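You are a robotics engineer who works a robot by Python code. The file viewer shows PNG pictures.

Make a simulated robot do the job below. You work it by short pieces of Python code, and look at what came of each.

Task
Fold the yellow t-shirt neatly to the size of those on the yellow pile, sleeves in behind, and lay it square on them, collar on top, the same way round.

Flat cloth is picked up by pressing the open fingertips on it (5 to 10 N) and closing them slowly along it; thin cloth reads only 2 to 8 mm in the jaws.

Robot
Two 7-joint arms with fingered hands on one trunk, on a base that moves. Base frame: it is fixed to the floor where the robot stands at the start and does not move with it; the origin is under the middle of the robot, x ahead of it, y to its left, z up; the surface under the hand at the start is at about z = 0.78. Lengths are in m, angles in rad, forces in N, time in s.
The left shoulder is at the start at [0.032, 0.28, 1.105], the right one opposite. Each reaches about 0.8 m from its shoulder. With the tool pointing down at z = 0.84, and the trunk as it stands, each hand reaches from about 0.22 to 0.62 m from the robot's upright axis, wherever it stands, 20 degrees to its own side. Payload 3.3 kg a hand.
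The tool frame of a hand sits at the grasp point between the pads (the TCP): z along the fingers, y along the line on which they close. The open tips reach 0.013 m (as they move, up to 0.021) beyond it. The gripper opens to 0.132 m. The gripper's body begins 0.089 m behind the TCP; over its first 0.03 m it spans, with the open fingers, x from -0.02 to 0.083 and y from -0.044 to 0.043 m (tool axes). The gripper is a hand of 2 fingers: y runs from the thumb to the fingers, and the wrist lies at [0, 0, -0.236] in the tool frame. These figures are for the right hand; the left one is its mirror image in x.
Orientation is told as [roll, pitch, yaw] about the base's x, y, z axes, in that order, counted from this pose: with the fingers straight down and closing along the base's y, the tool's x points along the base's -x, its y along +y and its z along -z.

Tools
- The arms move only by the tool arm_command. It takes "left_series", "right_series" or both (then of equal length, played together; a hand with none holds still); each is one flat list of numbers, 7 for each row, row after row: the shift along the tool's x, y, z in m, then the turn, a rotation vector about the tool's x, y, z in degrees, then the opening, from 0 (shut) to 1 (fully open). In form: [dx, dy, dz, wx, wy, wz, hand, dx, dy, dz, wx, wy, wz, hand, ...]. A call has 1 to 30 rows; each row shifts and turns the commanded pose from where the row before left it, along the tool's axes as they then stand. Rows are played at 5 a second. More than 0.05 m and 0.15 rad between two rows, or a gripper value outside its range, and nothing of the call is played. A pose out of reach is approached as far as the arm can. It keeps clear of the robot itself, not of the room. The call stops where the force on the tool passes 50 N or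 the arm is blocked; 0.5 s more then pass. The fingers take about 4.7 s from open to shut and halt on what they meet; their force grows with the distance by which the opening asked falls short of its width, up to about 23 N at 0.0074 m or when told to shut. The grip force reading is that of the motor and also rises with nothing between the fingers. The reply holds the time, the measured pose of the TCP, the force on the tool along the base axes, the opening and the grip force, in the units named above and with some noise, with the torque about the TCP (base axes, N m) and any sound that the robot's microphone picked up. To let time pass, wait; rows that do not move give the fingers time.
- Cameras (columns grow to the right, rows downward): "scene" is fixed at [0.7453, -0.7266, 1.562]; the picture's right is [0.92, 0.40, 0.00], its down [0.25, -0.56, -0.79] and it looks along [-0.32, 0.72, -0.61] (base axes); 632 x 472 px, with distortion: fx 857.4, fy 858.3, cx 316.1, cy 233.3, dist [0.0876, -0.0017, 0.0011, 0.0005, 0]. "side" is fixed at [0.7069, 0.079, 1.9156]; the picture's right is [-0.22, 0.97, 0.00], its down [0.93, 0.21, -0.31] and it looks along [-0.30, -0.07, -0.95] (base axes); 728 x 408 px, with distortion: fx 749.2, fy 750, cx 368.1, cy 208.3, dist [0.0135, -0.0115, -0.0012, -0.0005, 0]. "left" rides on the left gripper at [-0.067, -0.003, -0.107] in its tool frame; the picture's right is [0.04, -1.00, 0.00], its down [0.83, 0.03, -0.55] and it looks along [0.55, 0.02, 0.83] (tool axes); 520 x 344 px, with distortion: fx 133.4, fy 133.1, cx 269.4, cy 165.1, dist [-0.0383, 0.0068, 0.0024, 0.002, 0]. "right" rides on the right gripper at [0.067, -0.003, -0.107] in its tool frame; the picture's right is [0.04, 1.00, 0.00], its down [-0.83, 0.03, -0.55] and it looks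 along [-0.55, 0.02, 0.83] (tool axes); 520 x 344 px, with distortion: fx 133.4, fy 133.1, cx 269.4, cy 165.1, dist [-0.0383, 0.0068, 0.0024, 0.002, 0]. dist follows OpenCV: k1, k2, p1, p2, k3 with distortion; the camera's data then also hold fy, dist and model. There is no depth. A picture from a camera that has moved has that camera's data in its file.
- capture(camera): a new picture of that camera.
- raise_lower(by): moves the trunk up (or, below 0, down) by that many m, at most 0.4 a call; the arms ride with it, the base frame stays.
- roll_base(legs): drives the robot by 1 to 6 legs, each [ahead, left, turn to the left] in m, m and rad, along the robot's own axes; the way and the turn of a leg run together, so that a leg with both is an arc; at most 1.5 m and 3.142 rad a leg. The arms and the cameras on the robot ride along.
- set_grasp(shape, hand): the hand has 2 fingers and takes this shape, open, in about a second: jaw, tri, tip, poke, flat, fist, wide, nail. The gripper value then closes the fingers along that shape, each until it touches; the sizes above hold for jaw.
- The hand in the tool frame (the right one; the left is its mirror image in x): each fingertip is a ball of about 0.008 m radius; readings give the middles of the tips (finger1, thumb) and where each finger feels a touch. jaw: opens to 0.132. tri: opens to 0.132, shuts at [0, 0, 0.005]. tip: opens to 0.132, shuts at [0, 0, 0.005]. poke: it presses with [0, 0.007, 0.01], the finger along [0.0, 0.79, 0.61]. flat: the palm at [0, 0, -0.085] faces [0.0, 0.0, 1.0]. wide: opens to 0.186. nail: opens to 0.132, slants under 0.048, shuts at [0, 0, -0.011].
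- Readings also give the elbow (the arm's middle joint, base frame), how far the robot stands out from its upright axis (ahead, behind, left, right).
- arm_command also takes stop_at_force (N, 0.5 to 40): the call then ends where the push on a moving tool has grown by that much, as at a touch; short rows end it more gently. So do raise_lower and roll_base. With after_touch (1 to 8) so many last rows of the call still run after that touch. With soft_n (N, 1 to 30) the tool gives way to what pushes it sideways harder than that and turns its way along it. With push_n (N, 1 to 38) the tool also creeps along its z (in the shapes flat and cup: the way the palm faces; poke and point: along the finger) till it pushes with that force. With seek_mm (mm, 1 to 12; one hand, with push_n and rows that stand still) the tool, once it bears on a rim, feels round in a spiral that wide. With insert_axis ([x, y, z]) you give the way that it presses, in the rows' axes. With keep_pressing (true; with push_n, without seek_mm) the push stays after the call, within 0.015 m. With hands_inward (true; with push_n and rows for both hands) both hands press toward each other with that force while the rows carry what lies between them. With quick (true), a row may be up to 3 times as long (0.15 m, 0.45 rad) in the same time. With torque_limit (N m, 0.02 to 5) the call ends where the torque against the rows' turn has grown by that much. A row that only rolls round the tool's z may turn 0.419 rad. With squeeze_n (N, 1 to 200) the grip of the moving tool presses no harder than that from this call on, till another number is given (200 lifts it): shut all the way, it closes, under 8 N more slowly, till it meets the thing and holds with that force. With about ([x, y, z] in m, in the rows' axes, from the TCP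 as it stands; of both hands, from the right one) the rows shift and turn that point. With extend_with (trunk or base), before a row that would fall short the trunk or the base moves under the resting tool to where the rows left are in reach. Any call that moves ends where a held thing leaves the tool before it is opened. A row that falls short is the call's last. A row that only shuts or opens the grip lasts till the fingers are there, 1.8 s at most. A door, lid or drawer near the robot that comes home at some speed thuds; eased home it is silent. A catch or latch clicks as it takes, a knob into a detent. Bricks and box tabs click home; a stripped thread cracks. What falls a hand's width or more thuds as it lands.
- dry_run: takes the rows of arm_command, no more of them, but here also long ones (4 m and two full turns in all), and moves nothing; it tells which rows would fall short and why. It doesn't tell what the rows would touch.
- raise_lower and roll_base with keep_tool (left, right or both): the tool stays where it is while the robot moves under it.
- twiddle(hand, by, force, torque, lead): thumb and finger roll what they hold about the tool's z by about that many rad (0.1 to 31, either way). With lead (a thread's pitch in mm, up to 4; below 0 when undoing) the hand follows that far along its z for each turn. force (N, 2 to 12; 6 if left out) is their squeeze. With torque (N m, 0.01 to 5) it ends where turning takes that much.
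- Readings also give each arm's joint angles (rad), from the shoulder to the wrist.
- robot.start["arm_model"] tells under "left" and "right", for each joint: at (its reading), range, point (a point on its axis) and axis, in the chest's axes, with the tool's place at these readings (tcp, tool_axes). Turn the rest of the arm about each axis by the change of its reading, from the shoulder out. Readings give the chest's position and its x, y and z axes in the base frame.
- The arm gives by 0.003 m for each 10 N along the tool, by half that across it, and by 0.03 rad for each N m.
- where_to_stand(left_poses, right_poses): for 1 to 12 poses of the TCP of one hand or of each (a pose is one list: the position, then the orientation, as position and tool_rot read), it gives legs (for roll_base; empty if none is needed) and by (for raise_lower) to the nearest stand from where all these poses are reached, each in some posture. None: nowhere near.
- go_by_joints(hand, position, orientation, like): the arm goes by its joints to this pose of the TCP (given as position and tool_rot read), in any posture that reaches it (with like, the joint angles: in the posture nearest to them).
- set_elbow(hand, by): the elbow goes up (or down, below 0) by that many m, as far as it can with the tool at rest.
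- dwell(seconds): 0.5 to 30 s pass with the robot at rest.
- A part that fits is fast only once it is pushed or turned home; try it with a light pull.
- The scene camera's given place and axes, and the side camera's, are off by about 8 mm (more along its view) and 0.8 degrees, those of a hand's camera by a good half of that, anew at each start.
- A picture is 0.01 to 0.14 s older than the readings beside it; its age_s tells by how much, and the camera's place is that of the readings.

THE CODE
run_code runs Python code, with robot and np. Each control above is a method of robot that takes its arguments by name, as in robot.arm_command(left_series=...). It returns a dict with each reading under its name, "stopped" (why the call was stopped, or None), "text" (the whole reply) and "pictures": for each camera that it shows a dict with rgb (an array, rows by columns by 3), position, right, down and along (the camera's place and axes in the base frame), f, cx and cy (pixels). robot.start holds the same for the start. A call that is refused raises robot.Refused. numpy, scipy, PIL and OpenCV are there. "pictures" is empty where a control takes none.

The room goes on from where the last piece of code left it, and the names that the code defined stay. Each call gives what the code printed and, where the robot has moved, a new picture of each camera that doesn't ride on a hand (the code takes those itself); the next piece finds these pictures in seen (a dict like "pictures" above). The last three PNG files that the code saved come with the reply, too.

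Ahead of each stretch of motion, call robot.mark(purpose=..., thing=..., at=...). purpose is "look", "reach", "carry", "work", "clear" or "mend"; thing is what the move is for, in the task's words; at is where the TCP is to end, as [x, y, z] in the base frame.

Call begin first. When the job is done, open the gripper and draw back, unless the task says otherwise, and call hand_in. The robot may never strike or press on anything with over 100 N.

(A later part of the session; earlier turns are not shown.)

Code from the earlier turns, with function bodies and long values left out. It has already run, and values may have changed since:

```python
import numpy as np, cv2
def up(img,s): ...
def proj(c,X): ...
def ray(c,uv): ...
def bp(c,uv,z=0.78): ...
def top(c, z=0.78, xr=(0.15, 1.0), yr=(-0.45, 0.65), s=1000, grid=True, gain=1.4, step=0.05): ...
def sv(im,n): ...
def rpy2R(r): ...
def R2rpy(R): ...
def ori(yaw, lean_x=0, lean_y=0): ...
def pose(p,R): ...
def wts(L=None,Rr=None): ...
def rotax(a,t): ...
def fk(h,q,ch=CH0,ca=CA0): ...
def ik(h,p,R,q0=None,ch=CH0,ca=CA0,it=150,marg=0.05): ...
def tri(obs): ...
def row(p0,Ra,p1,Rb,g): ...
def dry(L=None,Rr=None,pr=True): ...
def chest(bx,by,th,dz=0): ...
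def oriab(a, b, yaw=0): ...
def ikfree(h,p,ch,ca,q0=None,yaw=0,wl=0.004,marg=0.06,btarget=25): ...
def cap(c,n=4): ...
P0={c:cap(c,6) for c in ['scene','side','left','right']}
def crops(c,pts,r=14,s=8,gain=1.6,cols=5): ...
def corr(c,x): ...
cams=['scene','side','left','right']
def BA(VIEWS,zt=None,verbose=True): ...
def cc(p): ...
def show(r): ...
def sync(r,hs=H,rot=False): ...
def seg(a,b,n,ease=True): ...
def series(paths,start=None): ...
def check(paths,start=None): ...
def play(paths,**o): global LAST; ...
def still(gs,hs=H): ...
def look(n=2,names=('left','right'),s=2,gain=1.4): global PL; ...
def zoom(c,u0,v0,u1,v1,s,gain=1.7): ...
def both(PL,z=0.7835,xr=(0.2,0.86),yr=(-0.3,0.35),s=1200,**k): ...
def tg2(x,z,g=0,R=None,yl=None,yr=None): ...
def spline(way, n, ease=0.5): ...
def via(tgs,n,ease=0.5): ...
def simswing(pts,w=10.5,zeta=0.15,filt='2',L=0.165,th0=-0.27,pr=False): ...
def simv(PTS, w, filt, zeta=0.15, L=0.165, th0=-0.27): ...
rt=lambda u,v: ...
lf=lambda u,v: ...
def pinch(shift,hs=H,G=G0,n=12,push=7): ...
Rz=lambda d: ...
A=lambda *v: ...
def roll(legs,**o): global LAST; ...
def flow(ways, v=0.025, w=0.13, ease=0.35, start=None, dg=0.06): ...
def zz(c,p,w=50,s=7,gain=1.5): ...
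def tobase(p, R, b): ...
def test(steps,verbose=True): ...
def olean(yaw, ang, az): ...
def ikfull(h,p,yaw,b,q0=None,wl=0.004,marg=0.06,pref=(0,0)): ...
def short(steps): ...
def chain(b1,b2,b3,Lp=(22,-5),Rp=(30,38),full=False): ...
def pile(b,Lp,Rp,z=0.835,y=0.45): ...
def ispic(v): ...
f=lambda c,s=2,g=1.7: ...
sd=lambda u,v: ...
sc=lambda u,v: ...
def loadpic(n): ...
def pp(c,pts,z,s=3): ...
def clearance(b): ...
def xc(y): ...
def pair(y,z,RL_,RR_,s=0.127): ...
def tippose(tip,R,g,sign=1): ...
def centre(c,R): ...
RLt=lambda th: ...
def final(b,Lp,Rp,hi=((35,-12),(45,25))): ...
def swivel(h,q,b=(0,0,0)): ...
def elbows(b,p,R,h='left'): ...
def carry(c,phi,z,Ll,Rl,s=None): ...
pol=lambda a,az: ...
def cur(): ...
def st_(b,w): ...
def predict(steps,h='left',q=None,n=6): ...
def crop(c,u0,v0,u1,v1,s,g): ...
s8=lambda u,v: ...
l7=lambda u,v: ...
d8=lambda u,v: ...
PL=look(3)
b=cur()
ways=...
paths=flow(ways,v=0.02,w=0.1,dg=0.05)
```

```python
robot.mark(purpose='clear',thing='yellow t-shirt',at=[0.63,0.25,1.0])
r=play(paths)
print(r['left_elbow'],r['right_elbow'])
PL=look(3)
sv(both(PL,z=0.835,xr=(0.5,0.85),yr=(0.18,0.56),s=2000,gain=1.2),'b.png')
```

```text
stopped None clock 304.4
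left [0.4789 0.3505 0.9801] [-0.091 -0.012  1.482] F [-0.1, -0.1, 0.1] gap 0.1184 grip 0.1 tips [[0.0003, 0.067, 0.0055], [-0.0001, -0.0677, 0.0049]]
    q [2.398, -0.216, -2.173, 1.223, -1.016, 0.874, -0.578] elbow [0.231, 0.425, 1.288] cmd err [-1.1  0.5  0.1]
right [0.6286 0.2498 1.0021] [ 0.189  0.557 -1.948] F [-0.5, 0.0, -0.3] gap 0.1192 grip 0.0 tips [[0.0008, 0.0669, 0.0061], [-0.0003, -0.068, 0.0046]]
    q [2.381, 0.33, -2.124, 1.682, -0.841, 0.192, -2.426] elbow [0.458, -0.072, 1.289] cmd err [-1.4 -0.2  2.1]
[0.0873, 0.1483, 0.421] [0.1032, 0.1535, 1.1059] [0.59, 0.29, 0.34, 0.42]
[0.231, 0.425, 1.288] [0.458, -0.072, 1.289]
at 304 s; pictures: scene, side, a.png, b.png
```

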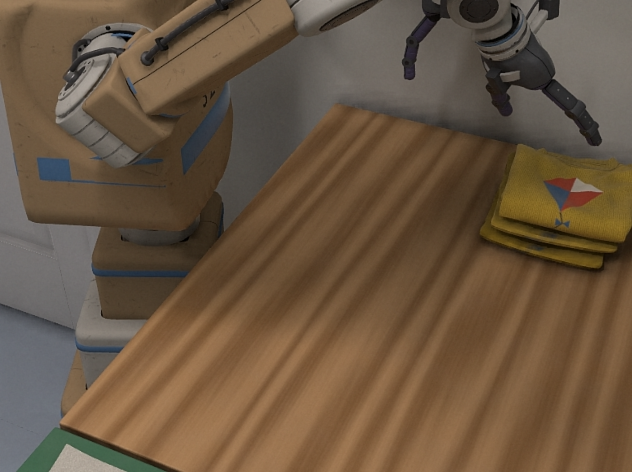

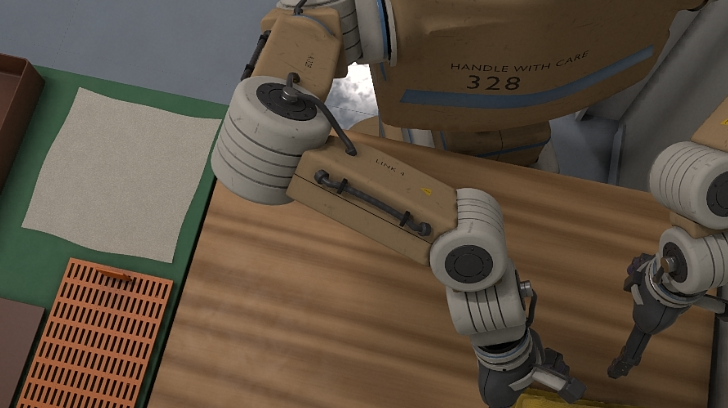

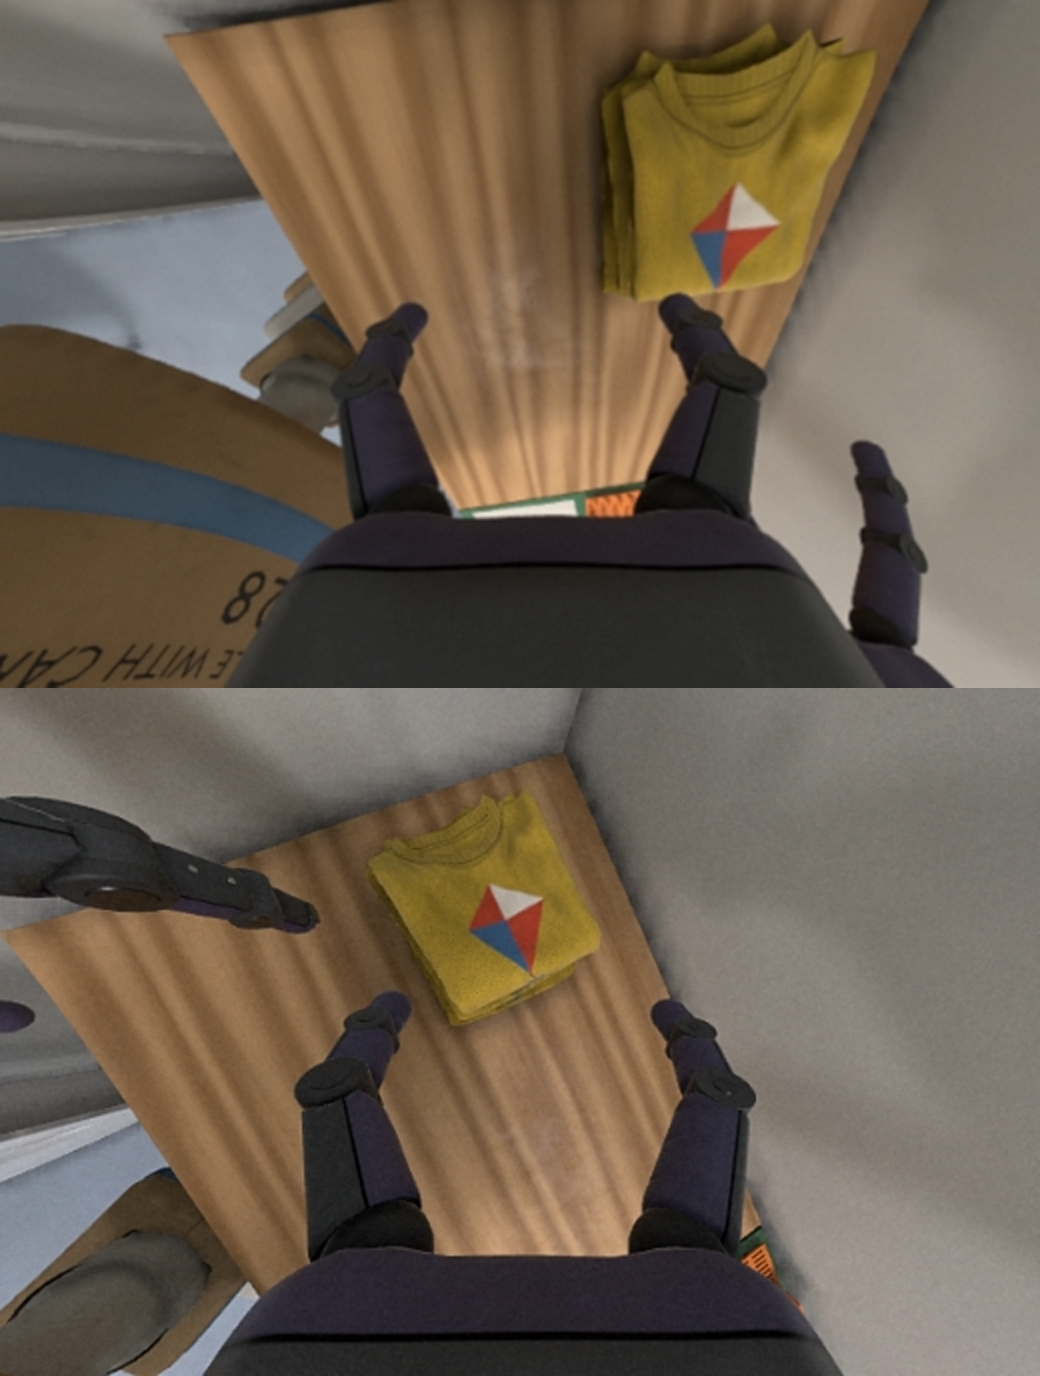

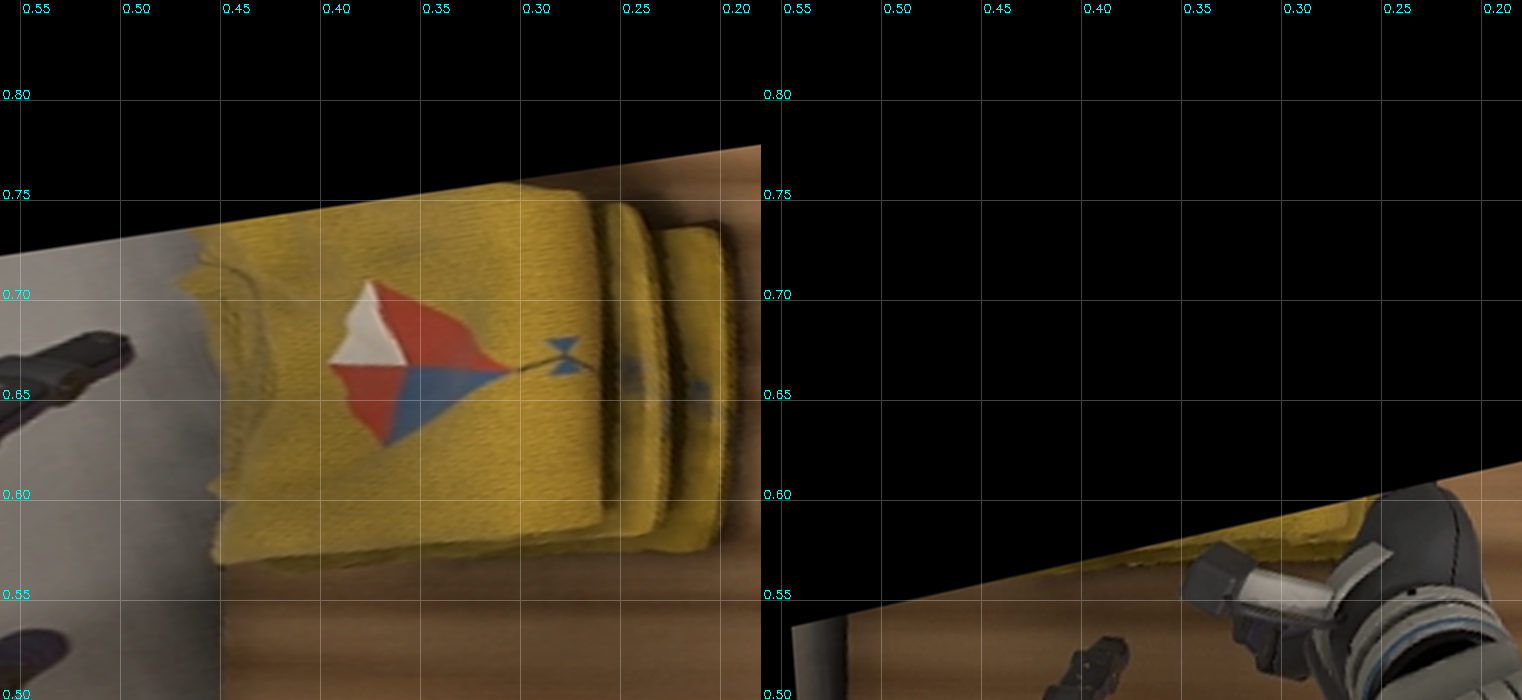

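```python
PL={c:cap(c,6) for c in cams}
sv(np.hstack([top(cc(PL['left']),0.835,xr=(0.5,0.85),yr=(0.18,0.56),s=2000,gain=1.6),top(cc(PL['right']),0.835,xr=(0.5,0.85),yr=(0.18,0.56),s=2000,gain=1.6)]),'b.png')
a=crop(PL['left'],290,0,450,160,6,1.8); c=crop(PL['right'],165,30,325,190,6,1.8)
sv(np.hstack([a,c]),'a.png')
sv(np.hstack([crop(PL['scene'],462,120,632,290,5,1.5),crop(P0['scene'],462,120,632,290,5,1.5)]),'c.png')
```

```text
at 304 s; pictures: b.png, a.png, c.png
```

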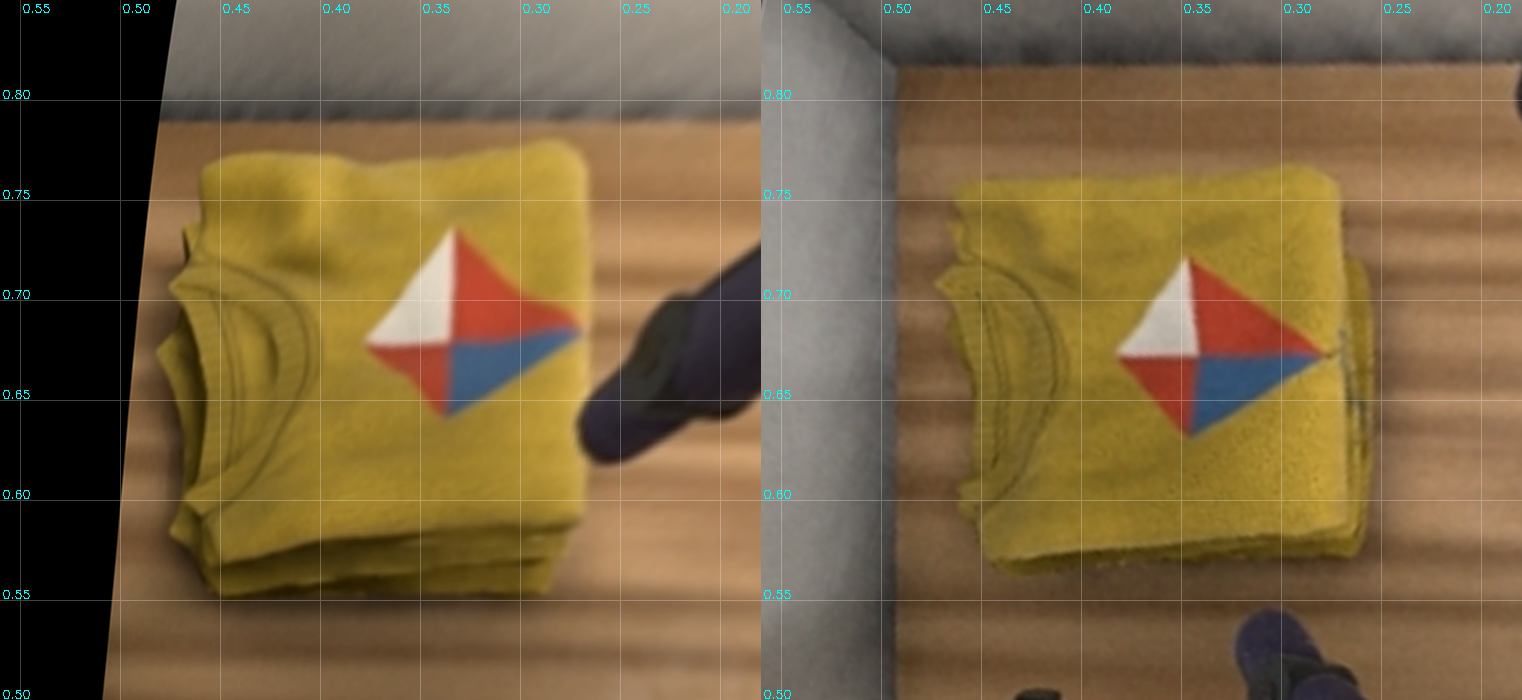

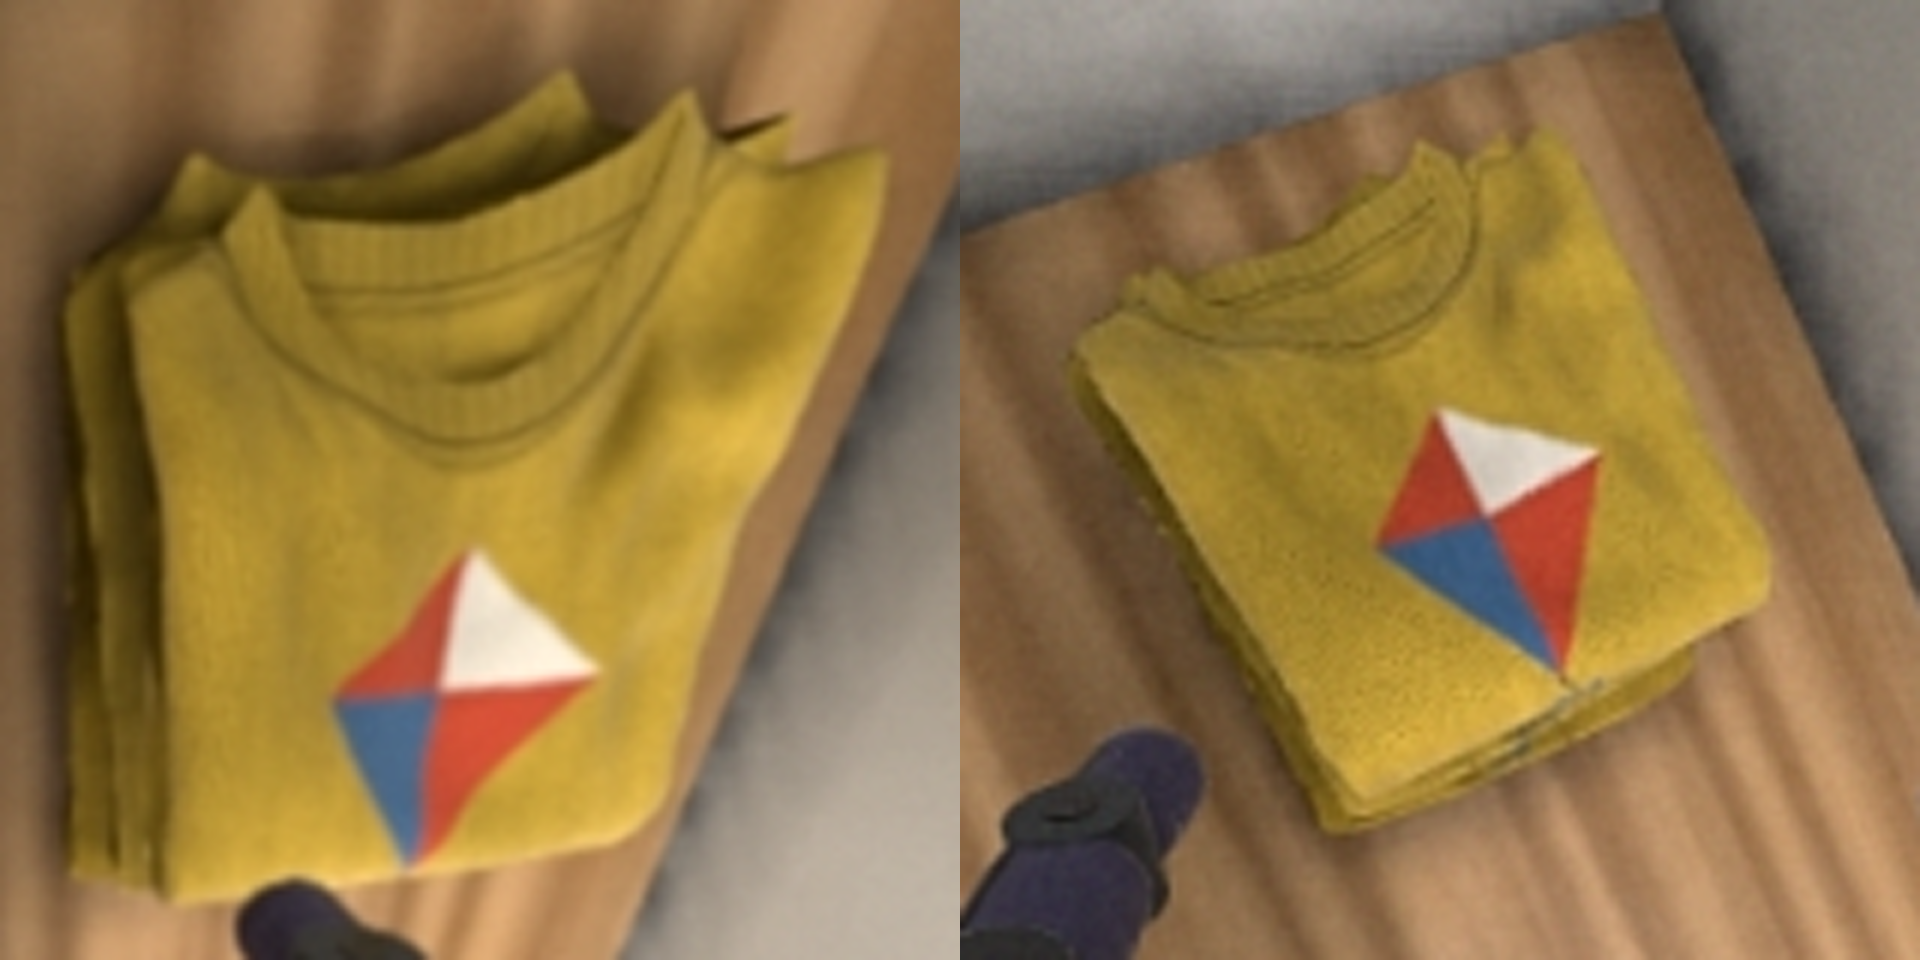

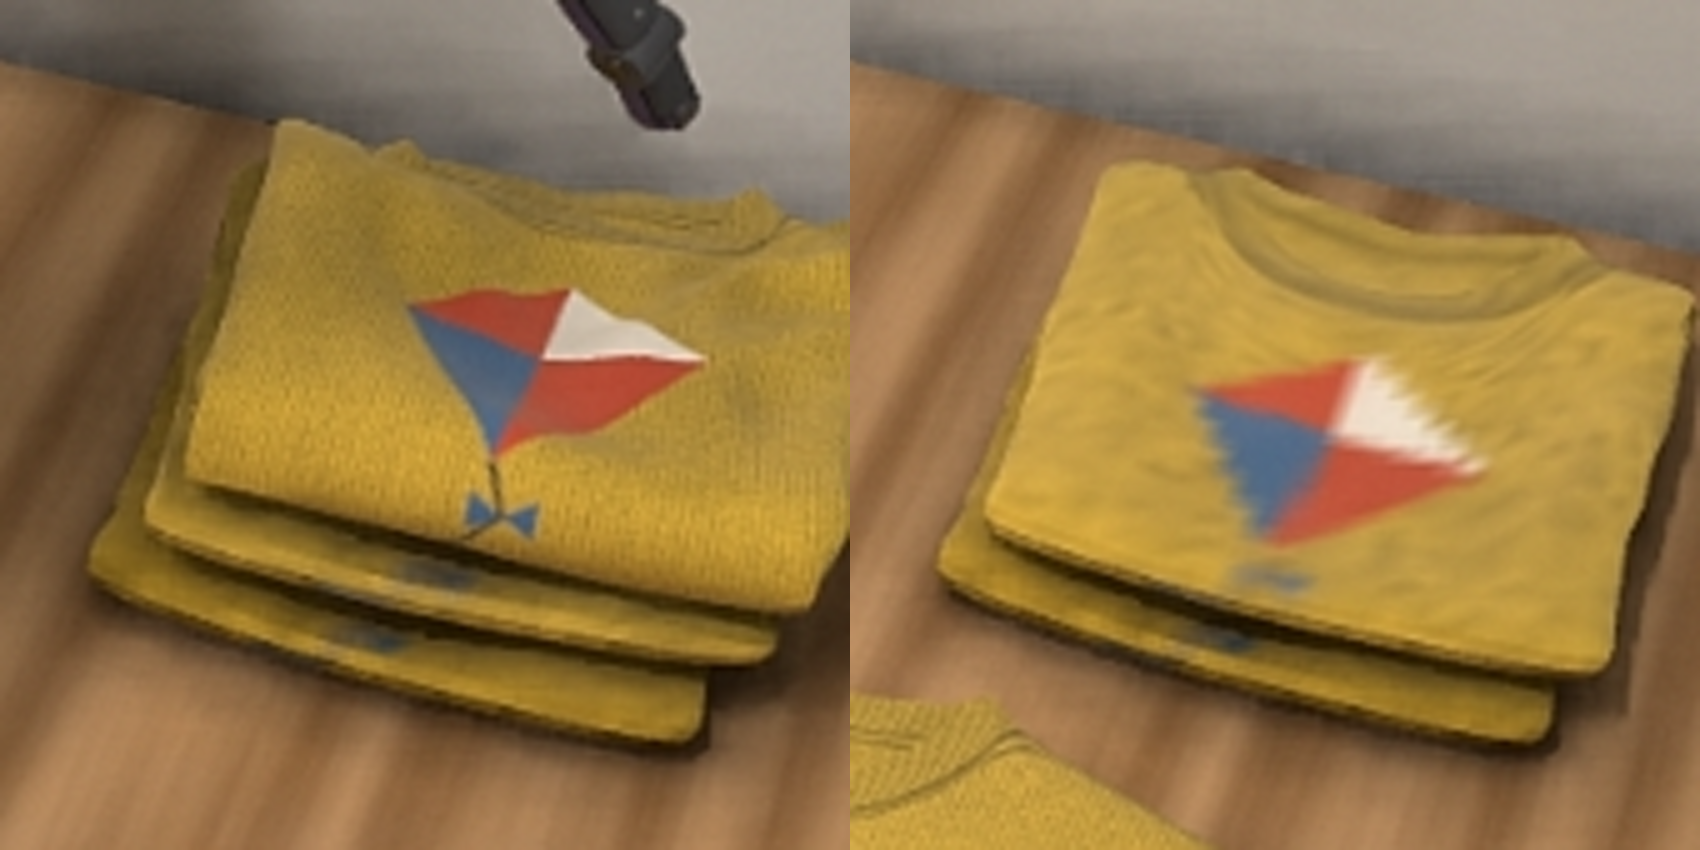

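```python
L=lambda u,v:(cc(PL['left']),np.array([290+(u+0.5)/6-0.5,(v+0.5)/6-0.5]))
Rr=lambda u,v:(cc(PL['right']),np.array([165+(u-960+0.5)/6-0.5,30+(v+0.5)/6-0.5]))
S=lambda u,v:(cc(PL['scene']),np.array([462+(u+0.5)/5-0.5,120+(v+0.5)/5-0.5]))
pts={'kite c':[L(441,690),Rr(1488,517),S(541,360)],
'kite top':[L(474,545),Rr(1438,408),S(572,289)],
'kite bot':[L(413,868),Rr(1562,677),S(494,457)],
'kite near':[L(332,700),Rr(1377,546),S(407,304)],
'kite far':[L(603,673),Rr(1603,452),S(708,360)],
'collar near':[L(262,183),Rr(1160,268),S(408,141)],
'collar far':[L(690,90),Rr(1420,140),S(757,188)],
'shoulder near':[L(128,305),Rr(1076,352),S(280,122)],
'shoulder far':[L(888,150),Rr(1555,130)],
'fold near':[L(168,900),Rr(1350,800),S(186,470)],
'fold far':[L(655,815),Rr(1768,590),S(812,590)]}
for k,o in pts.items():
    X,e=tri(o); print(k,X.round(3),e)
```

```text
kite c [0.67  0.338 0.847] [array([-0.3,  0.5]), array([-0.4, -0.3]), array([0.7, 0.2])]
kite top [0.671 0.38  0.846] [array([-0.5,  0.6]), array([-0.4, -0.4]), array([0.6, 0.2])]
kite bot [0.669 0.278 0.854] [array([-1. ,  0.8]), array([-0.3, -0.7]), array([1.2, 0.1])]
kite near [0.63  0.342 0.853] [array([-0.2,  0.3]), array([-0.5, -0.1]), array([0.6, 0.3])]
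kite far [0.713 0.34  0.859] [array([-0.5,  0.5]), array([-0.5, -0.3]), array([0.9, 0.1])]
collar near [0.606 0.469 0.826] [array([-0.3,  0.9]), array([-0.6, -0.8]), array([0.2, 0.6])]
collar far [0.709 0.476 0.833] [array([-0.4,  0.6]), array([-0.4, -0.3]), array([0.5, 0.1])]
shoulder near [0.569 0.447 0.836] [array([0.2, 0.8]), array([-0.9, -1.1]), array([-0.2,  0.9])]
shoulder far [0.754 0.457 0.844] [array([-1.6,  1.1]), array([ 0.2, -0.8])]
fold near [0.588 0.269 0.832] [array([-1.7,  0.3]), array([ 1.6, -0.5]), array([ 0.4, -1.3])]
fold far [0.759 0.277 0.842] [array([-5.7,  2. ]), array([ 0.3, -1.5]), array([ 4.8, -2.4])]
at 304 s; pictures: none, as the robot has not moved
```

```python
sv(np.vstack([np.hstack([P0['side']['rgb'],PL['side']['rgb']]).astype(np.uint8)]),'a.png')
sv(np.hstack([P0['scene']['rgb'],PL['scene']['rgb']]).astype(np.uint8),'b.png')
```

```text
at 304 s; pictures: a.png, b.png
```

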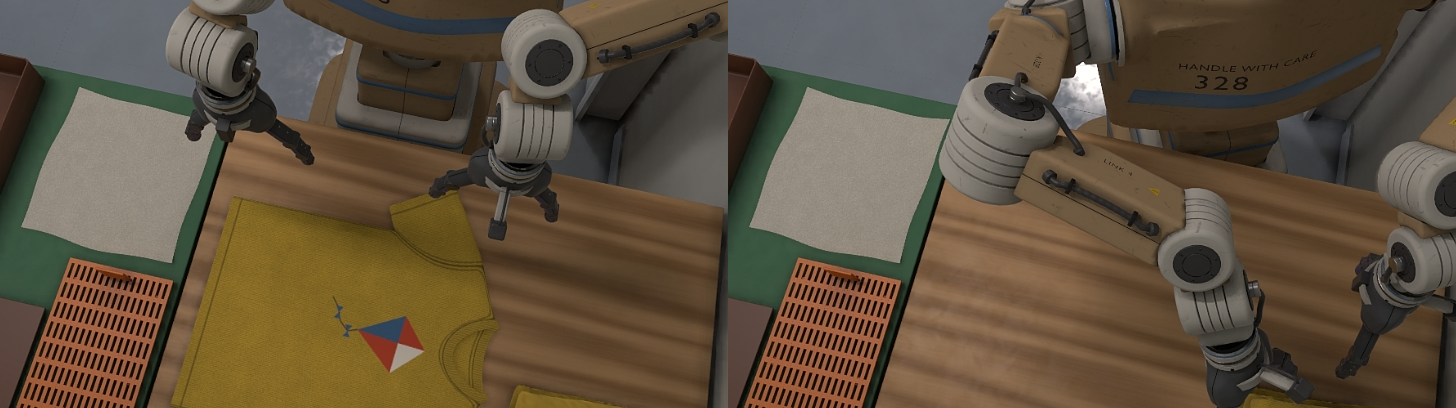

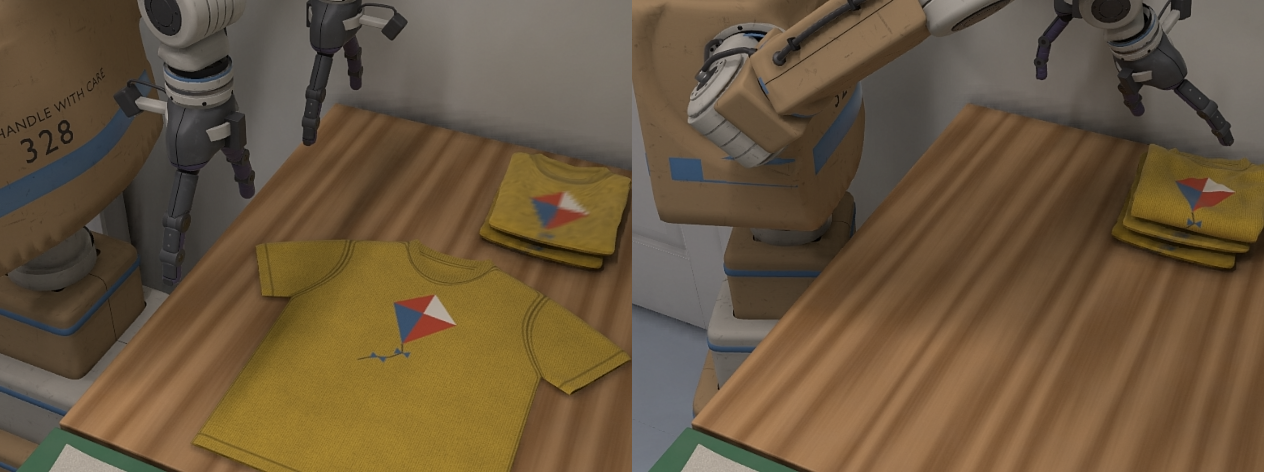

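Request:
hand_in()

```text
Handed in.
```

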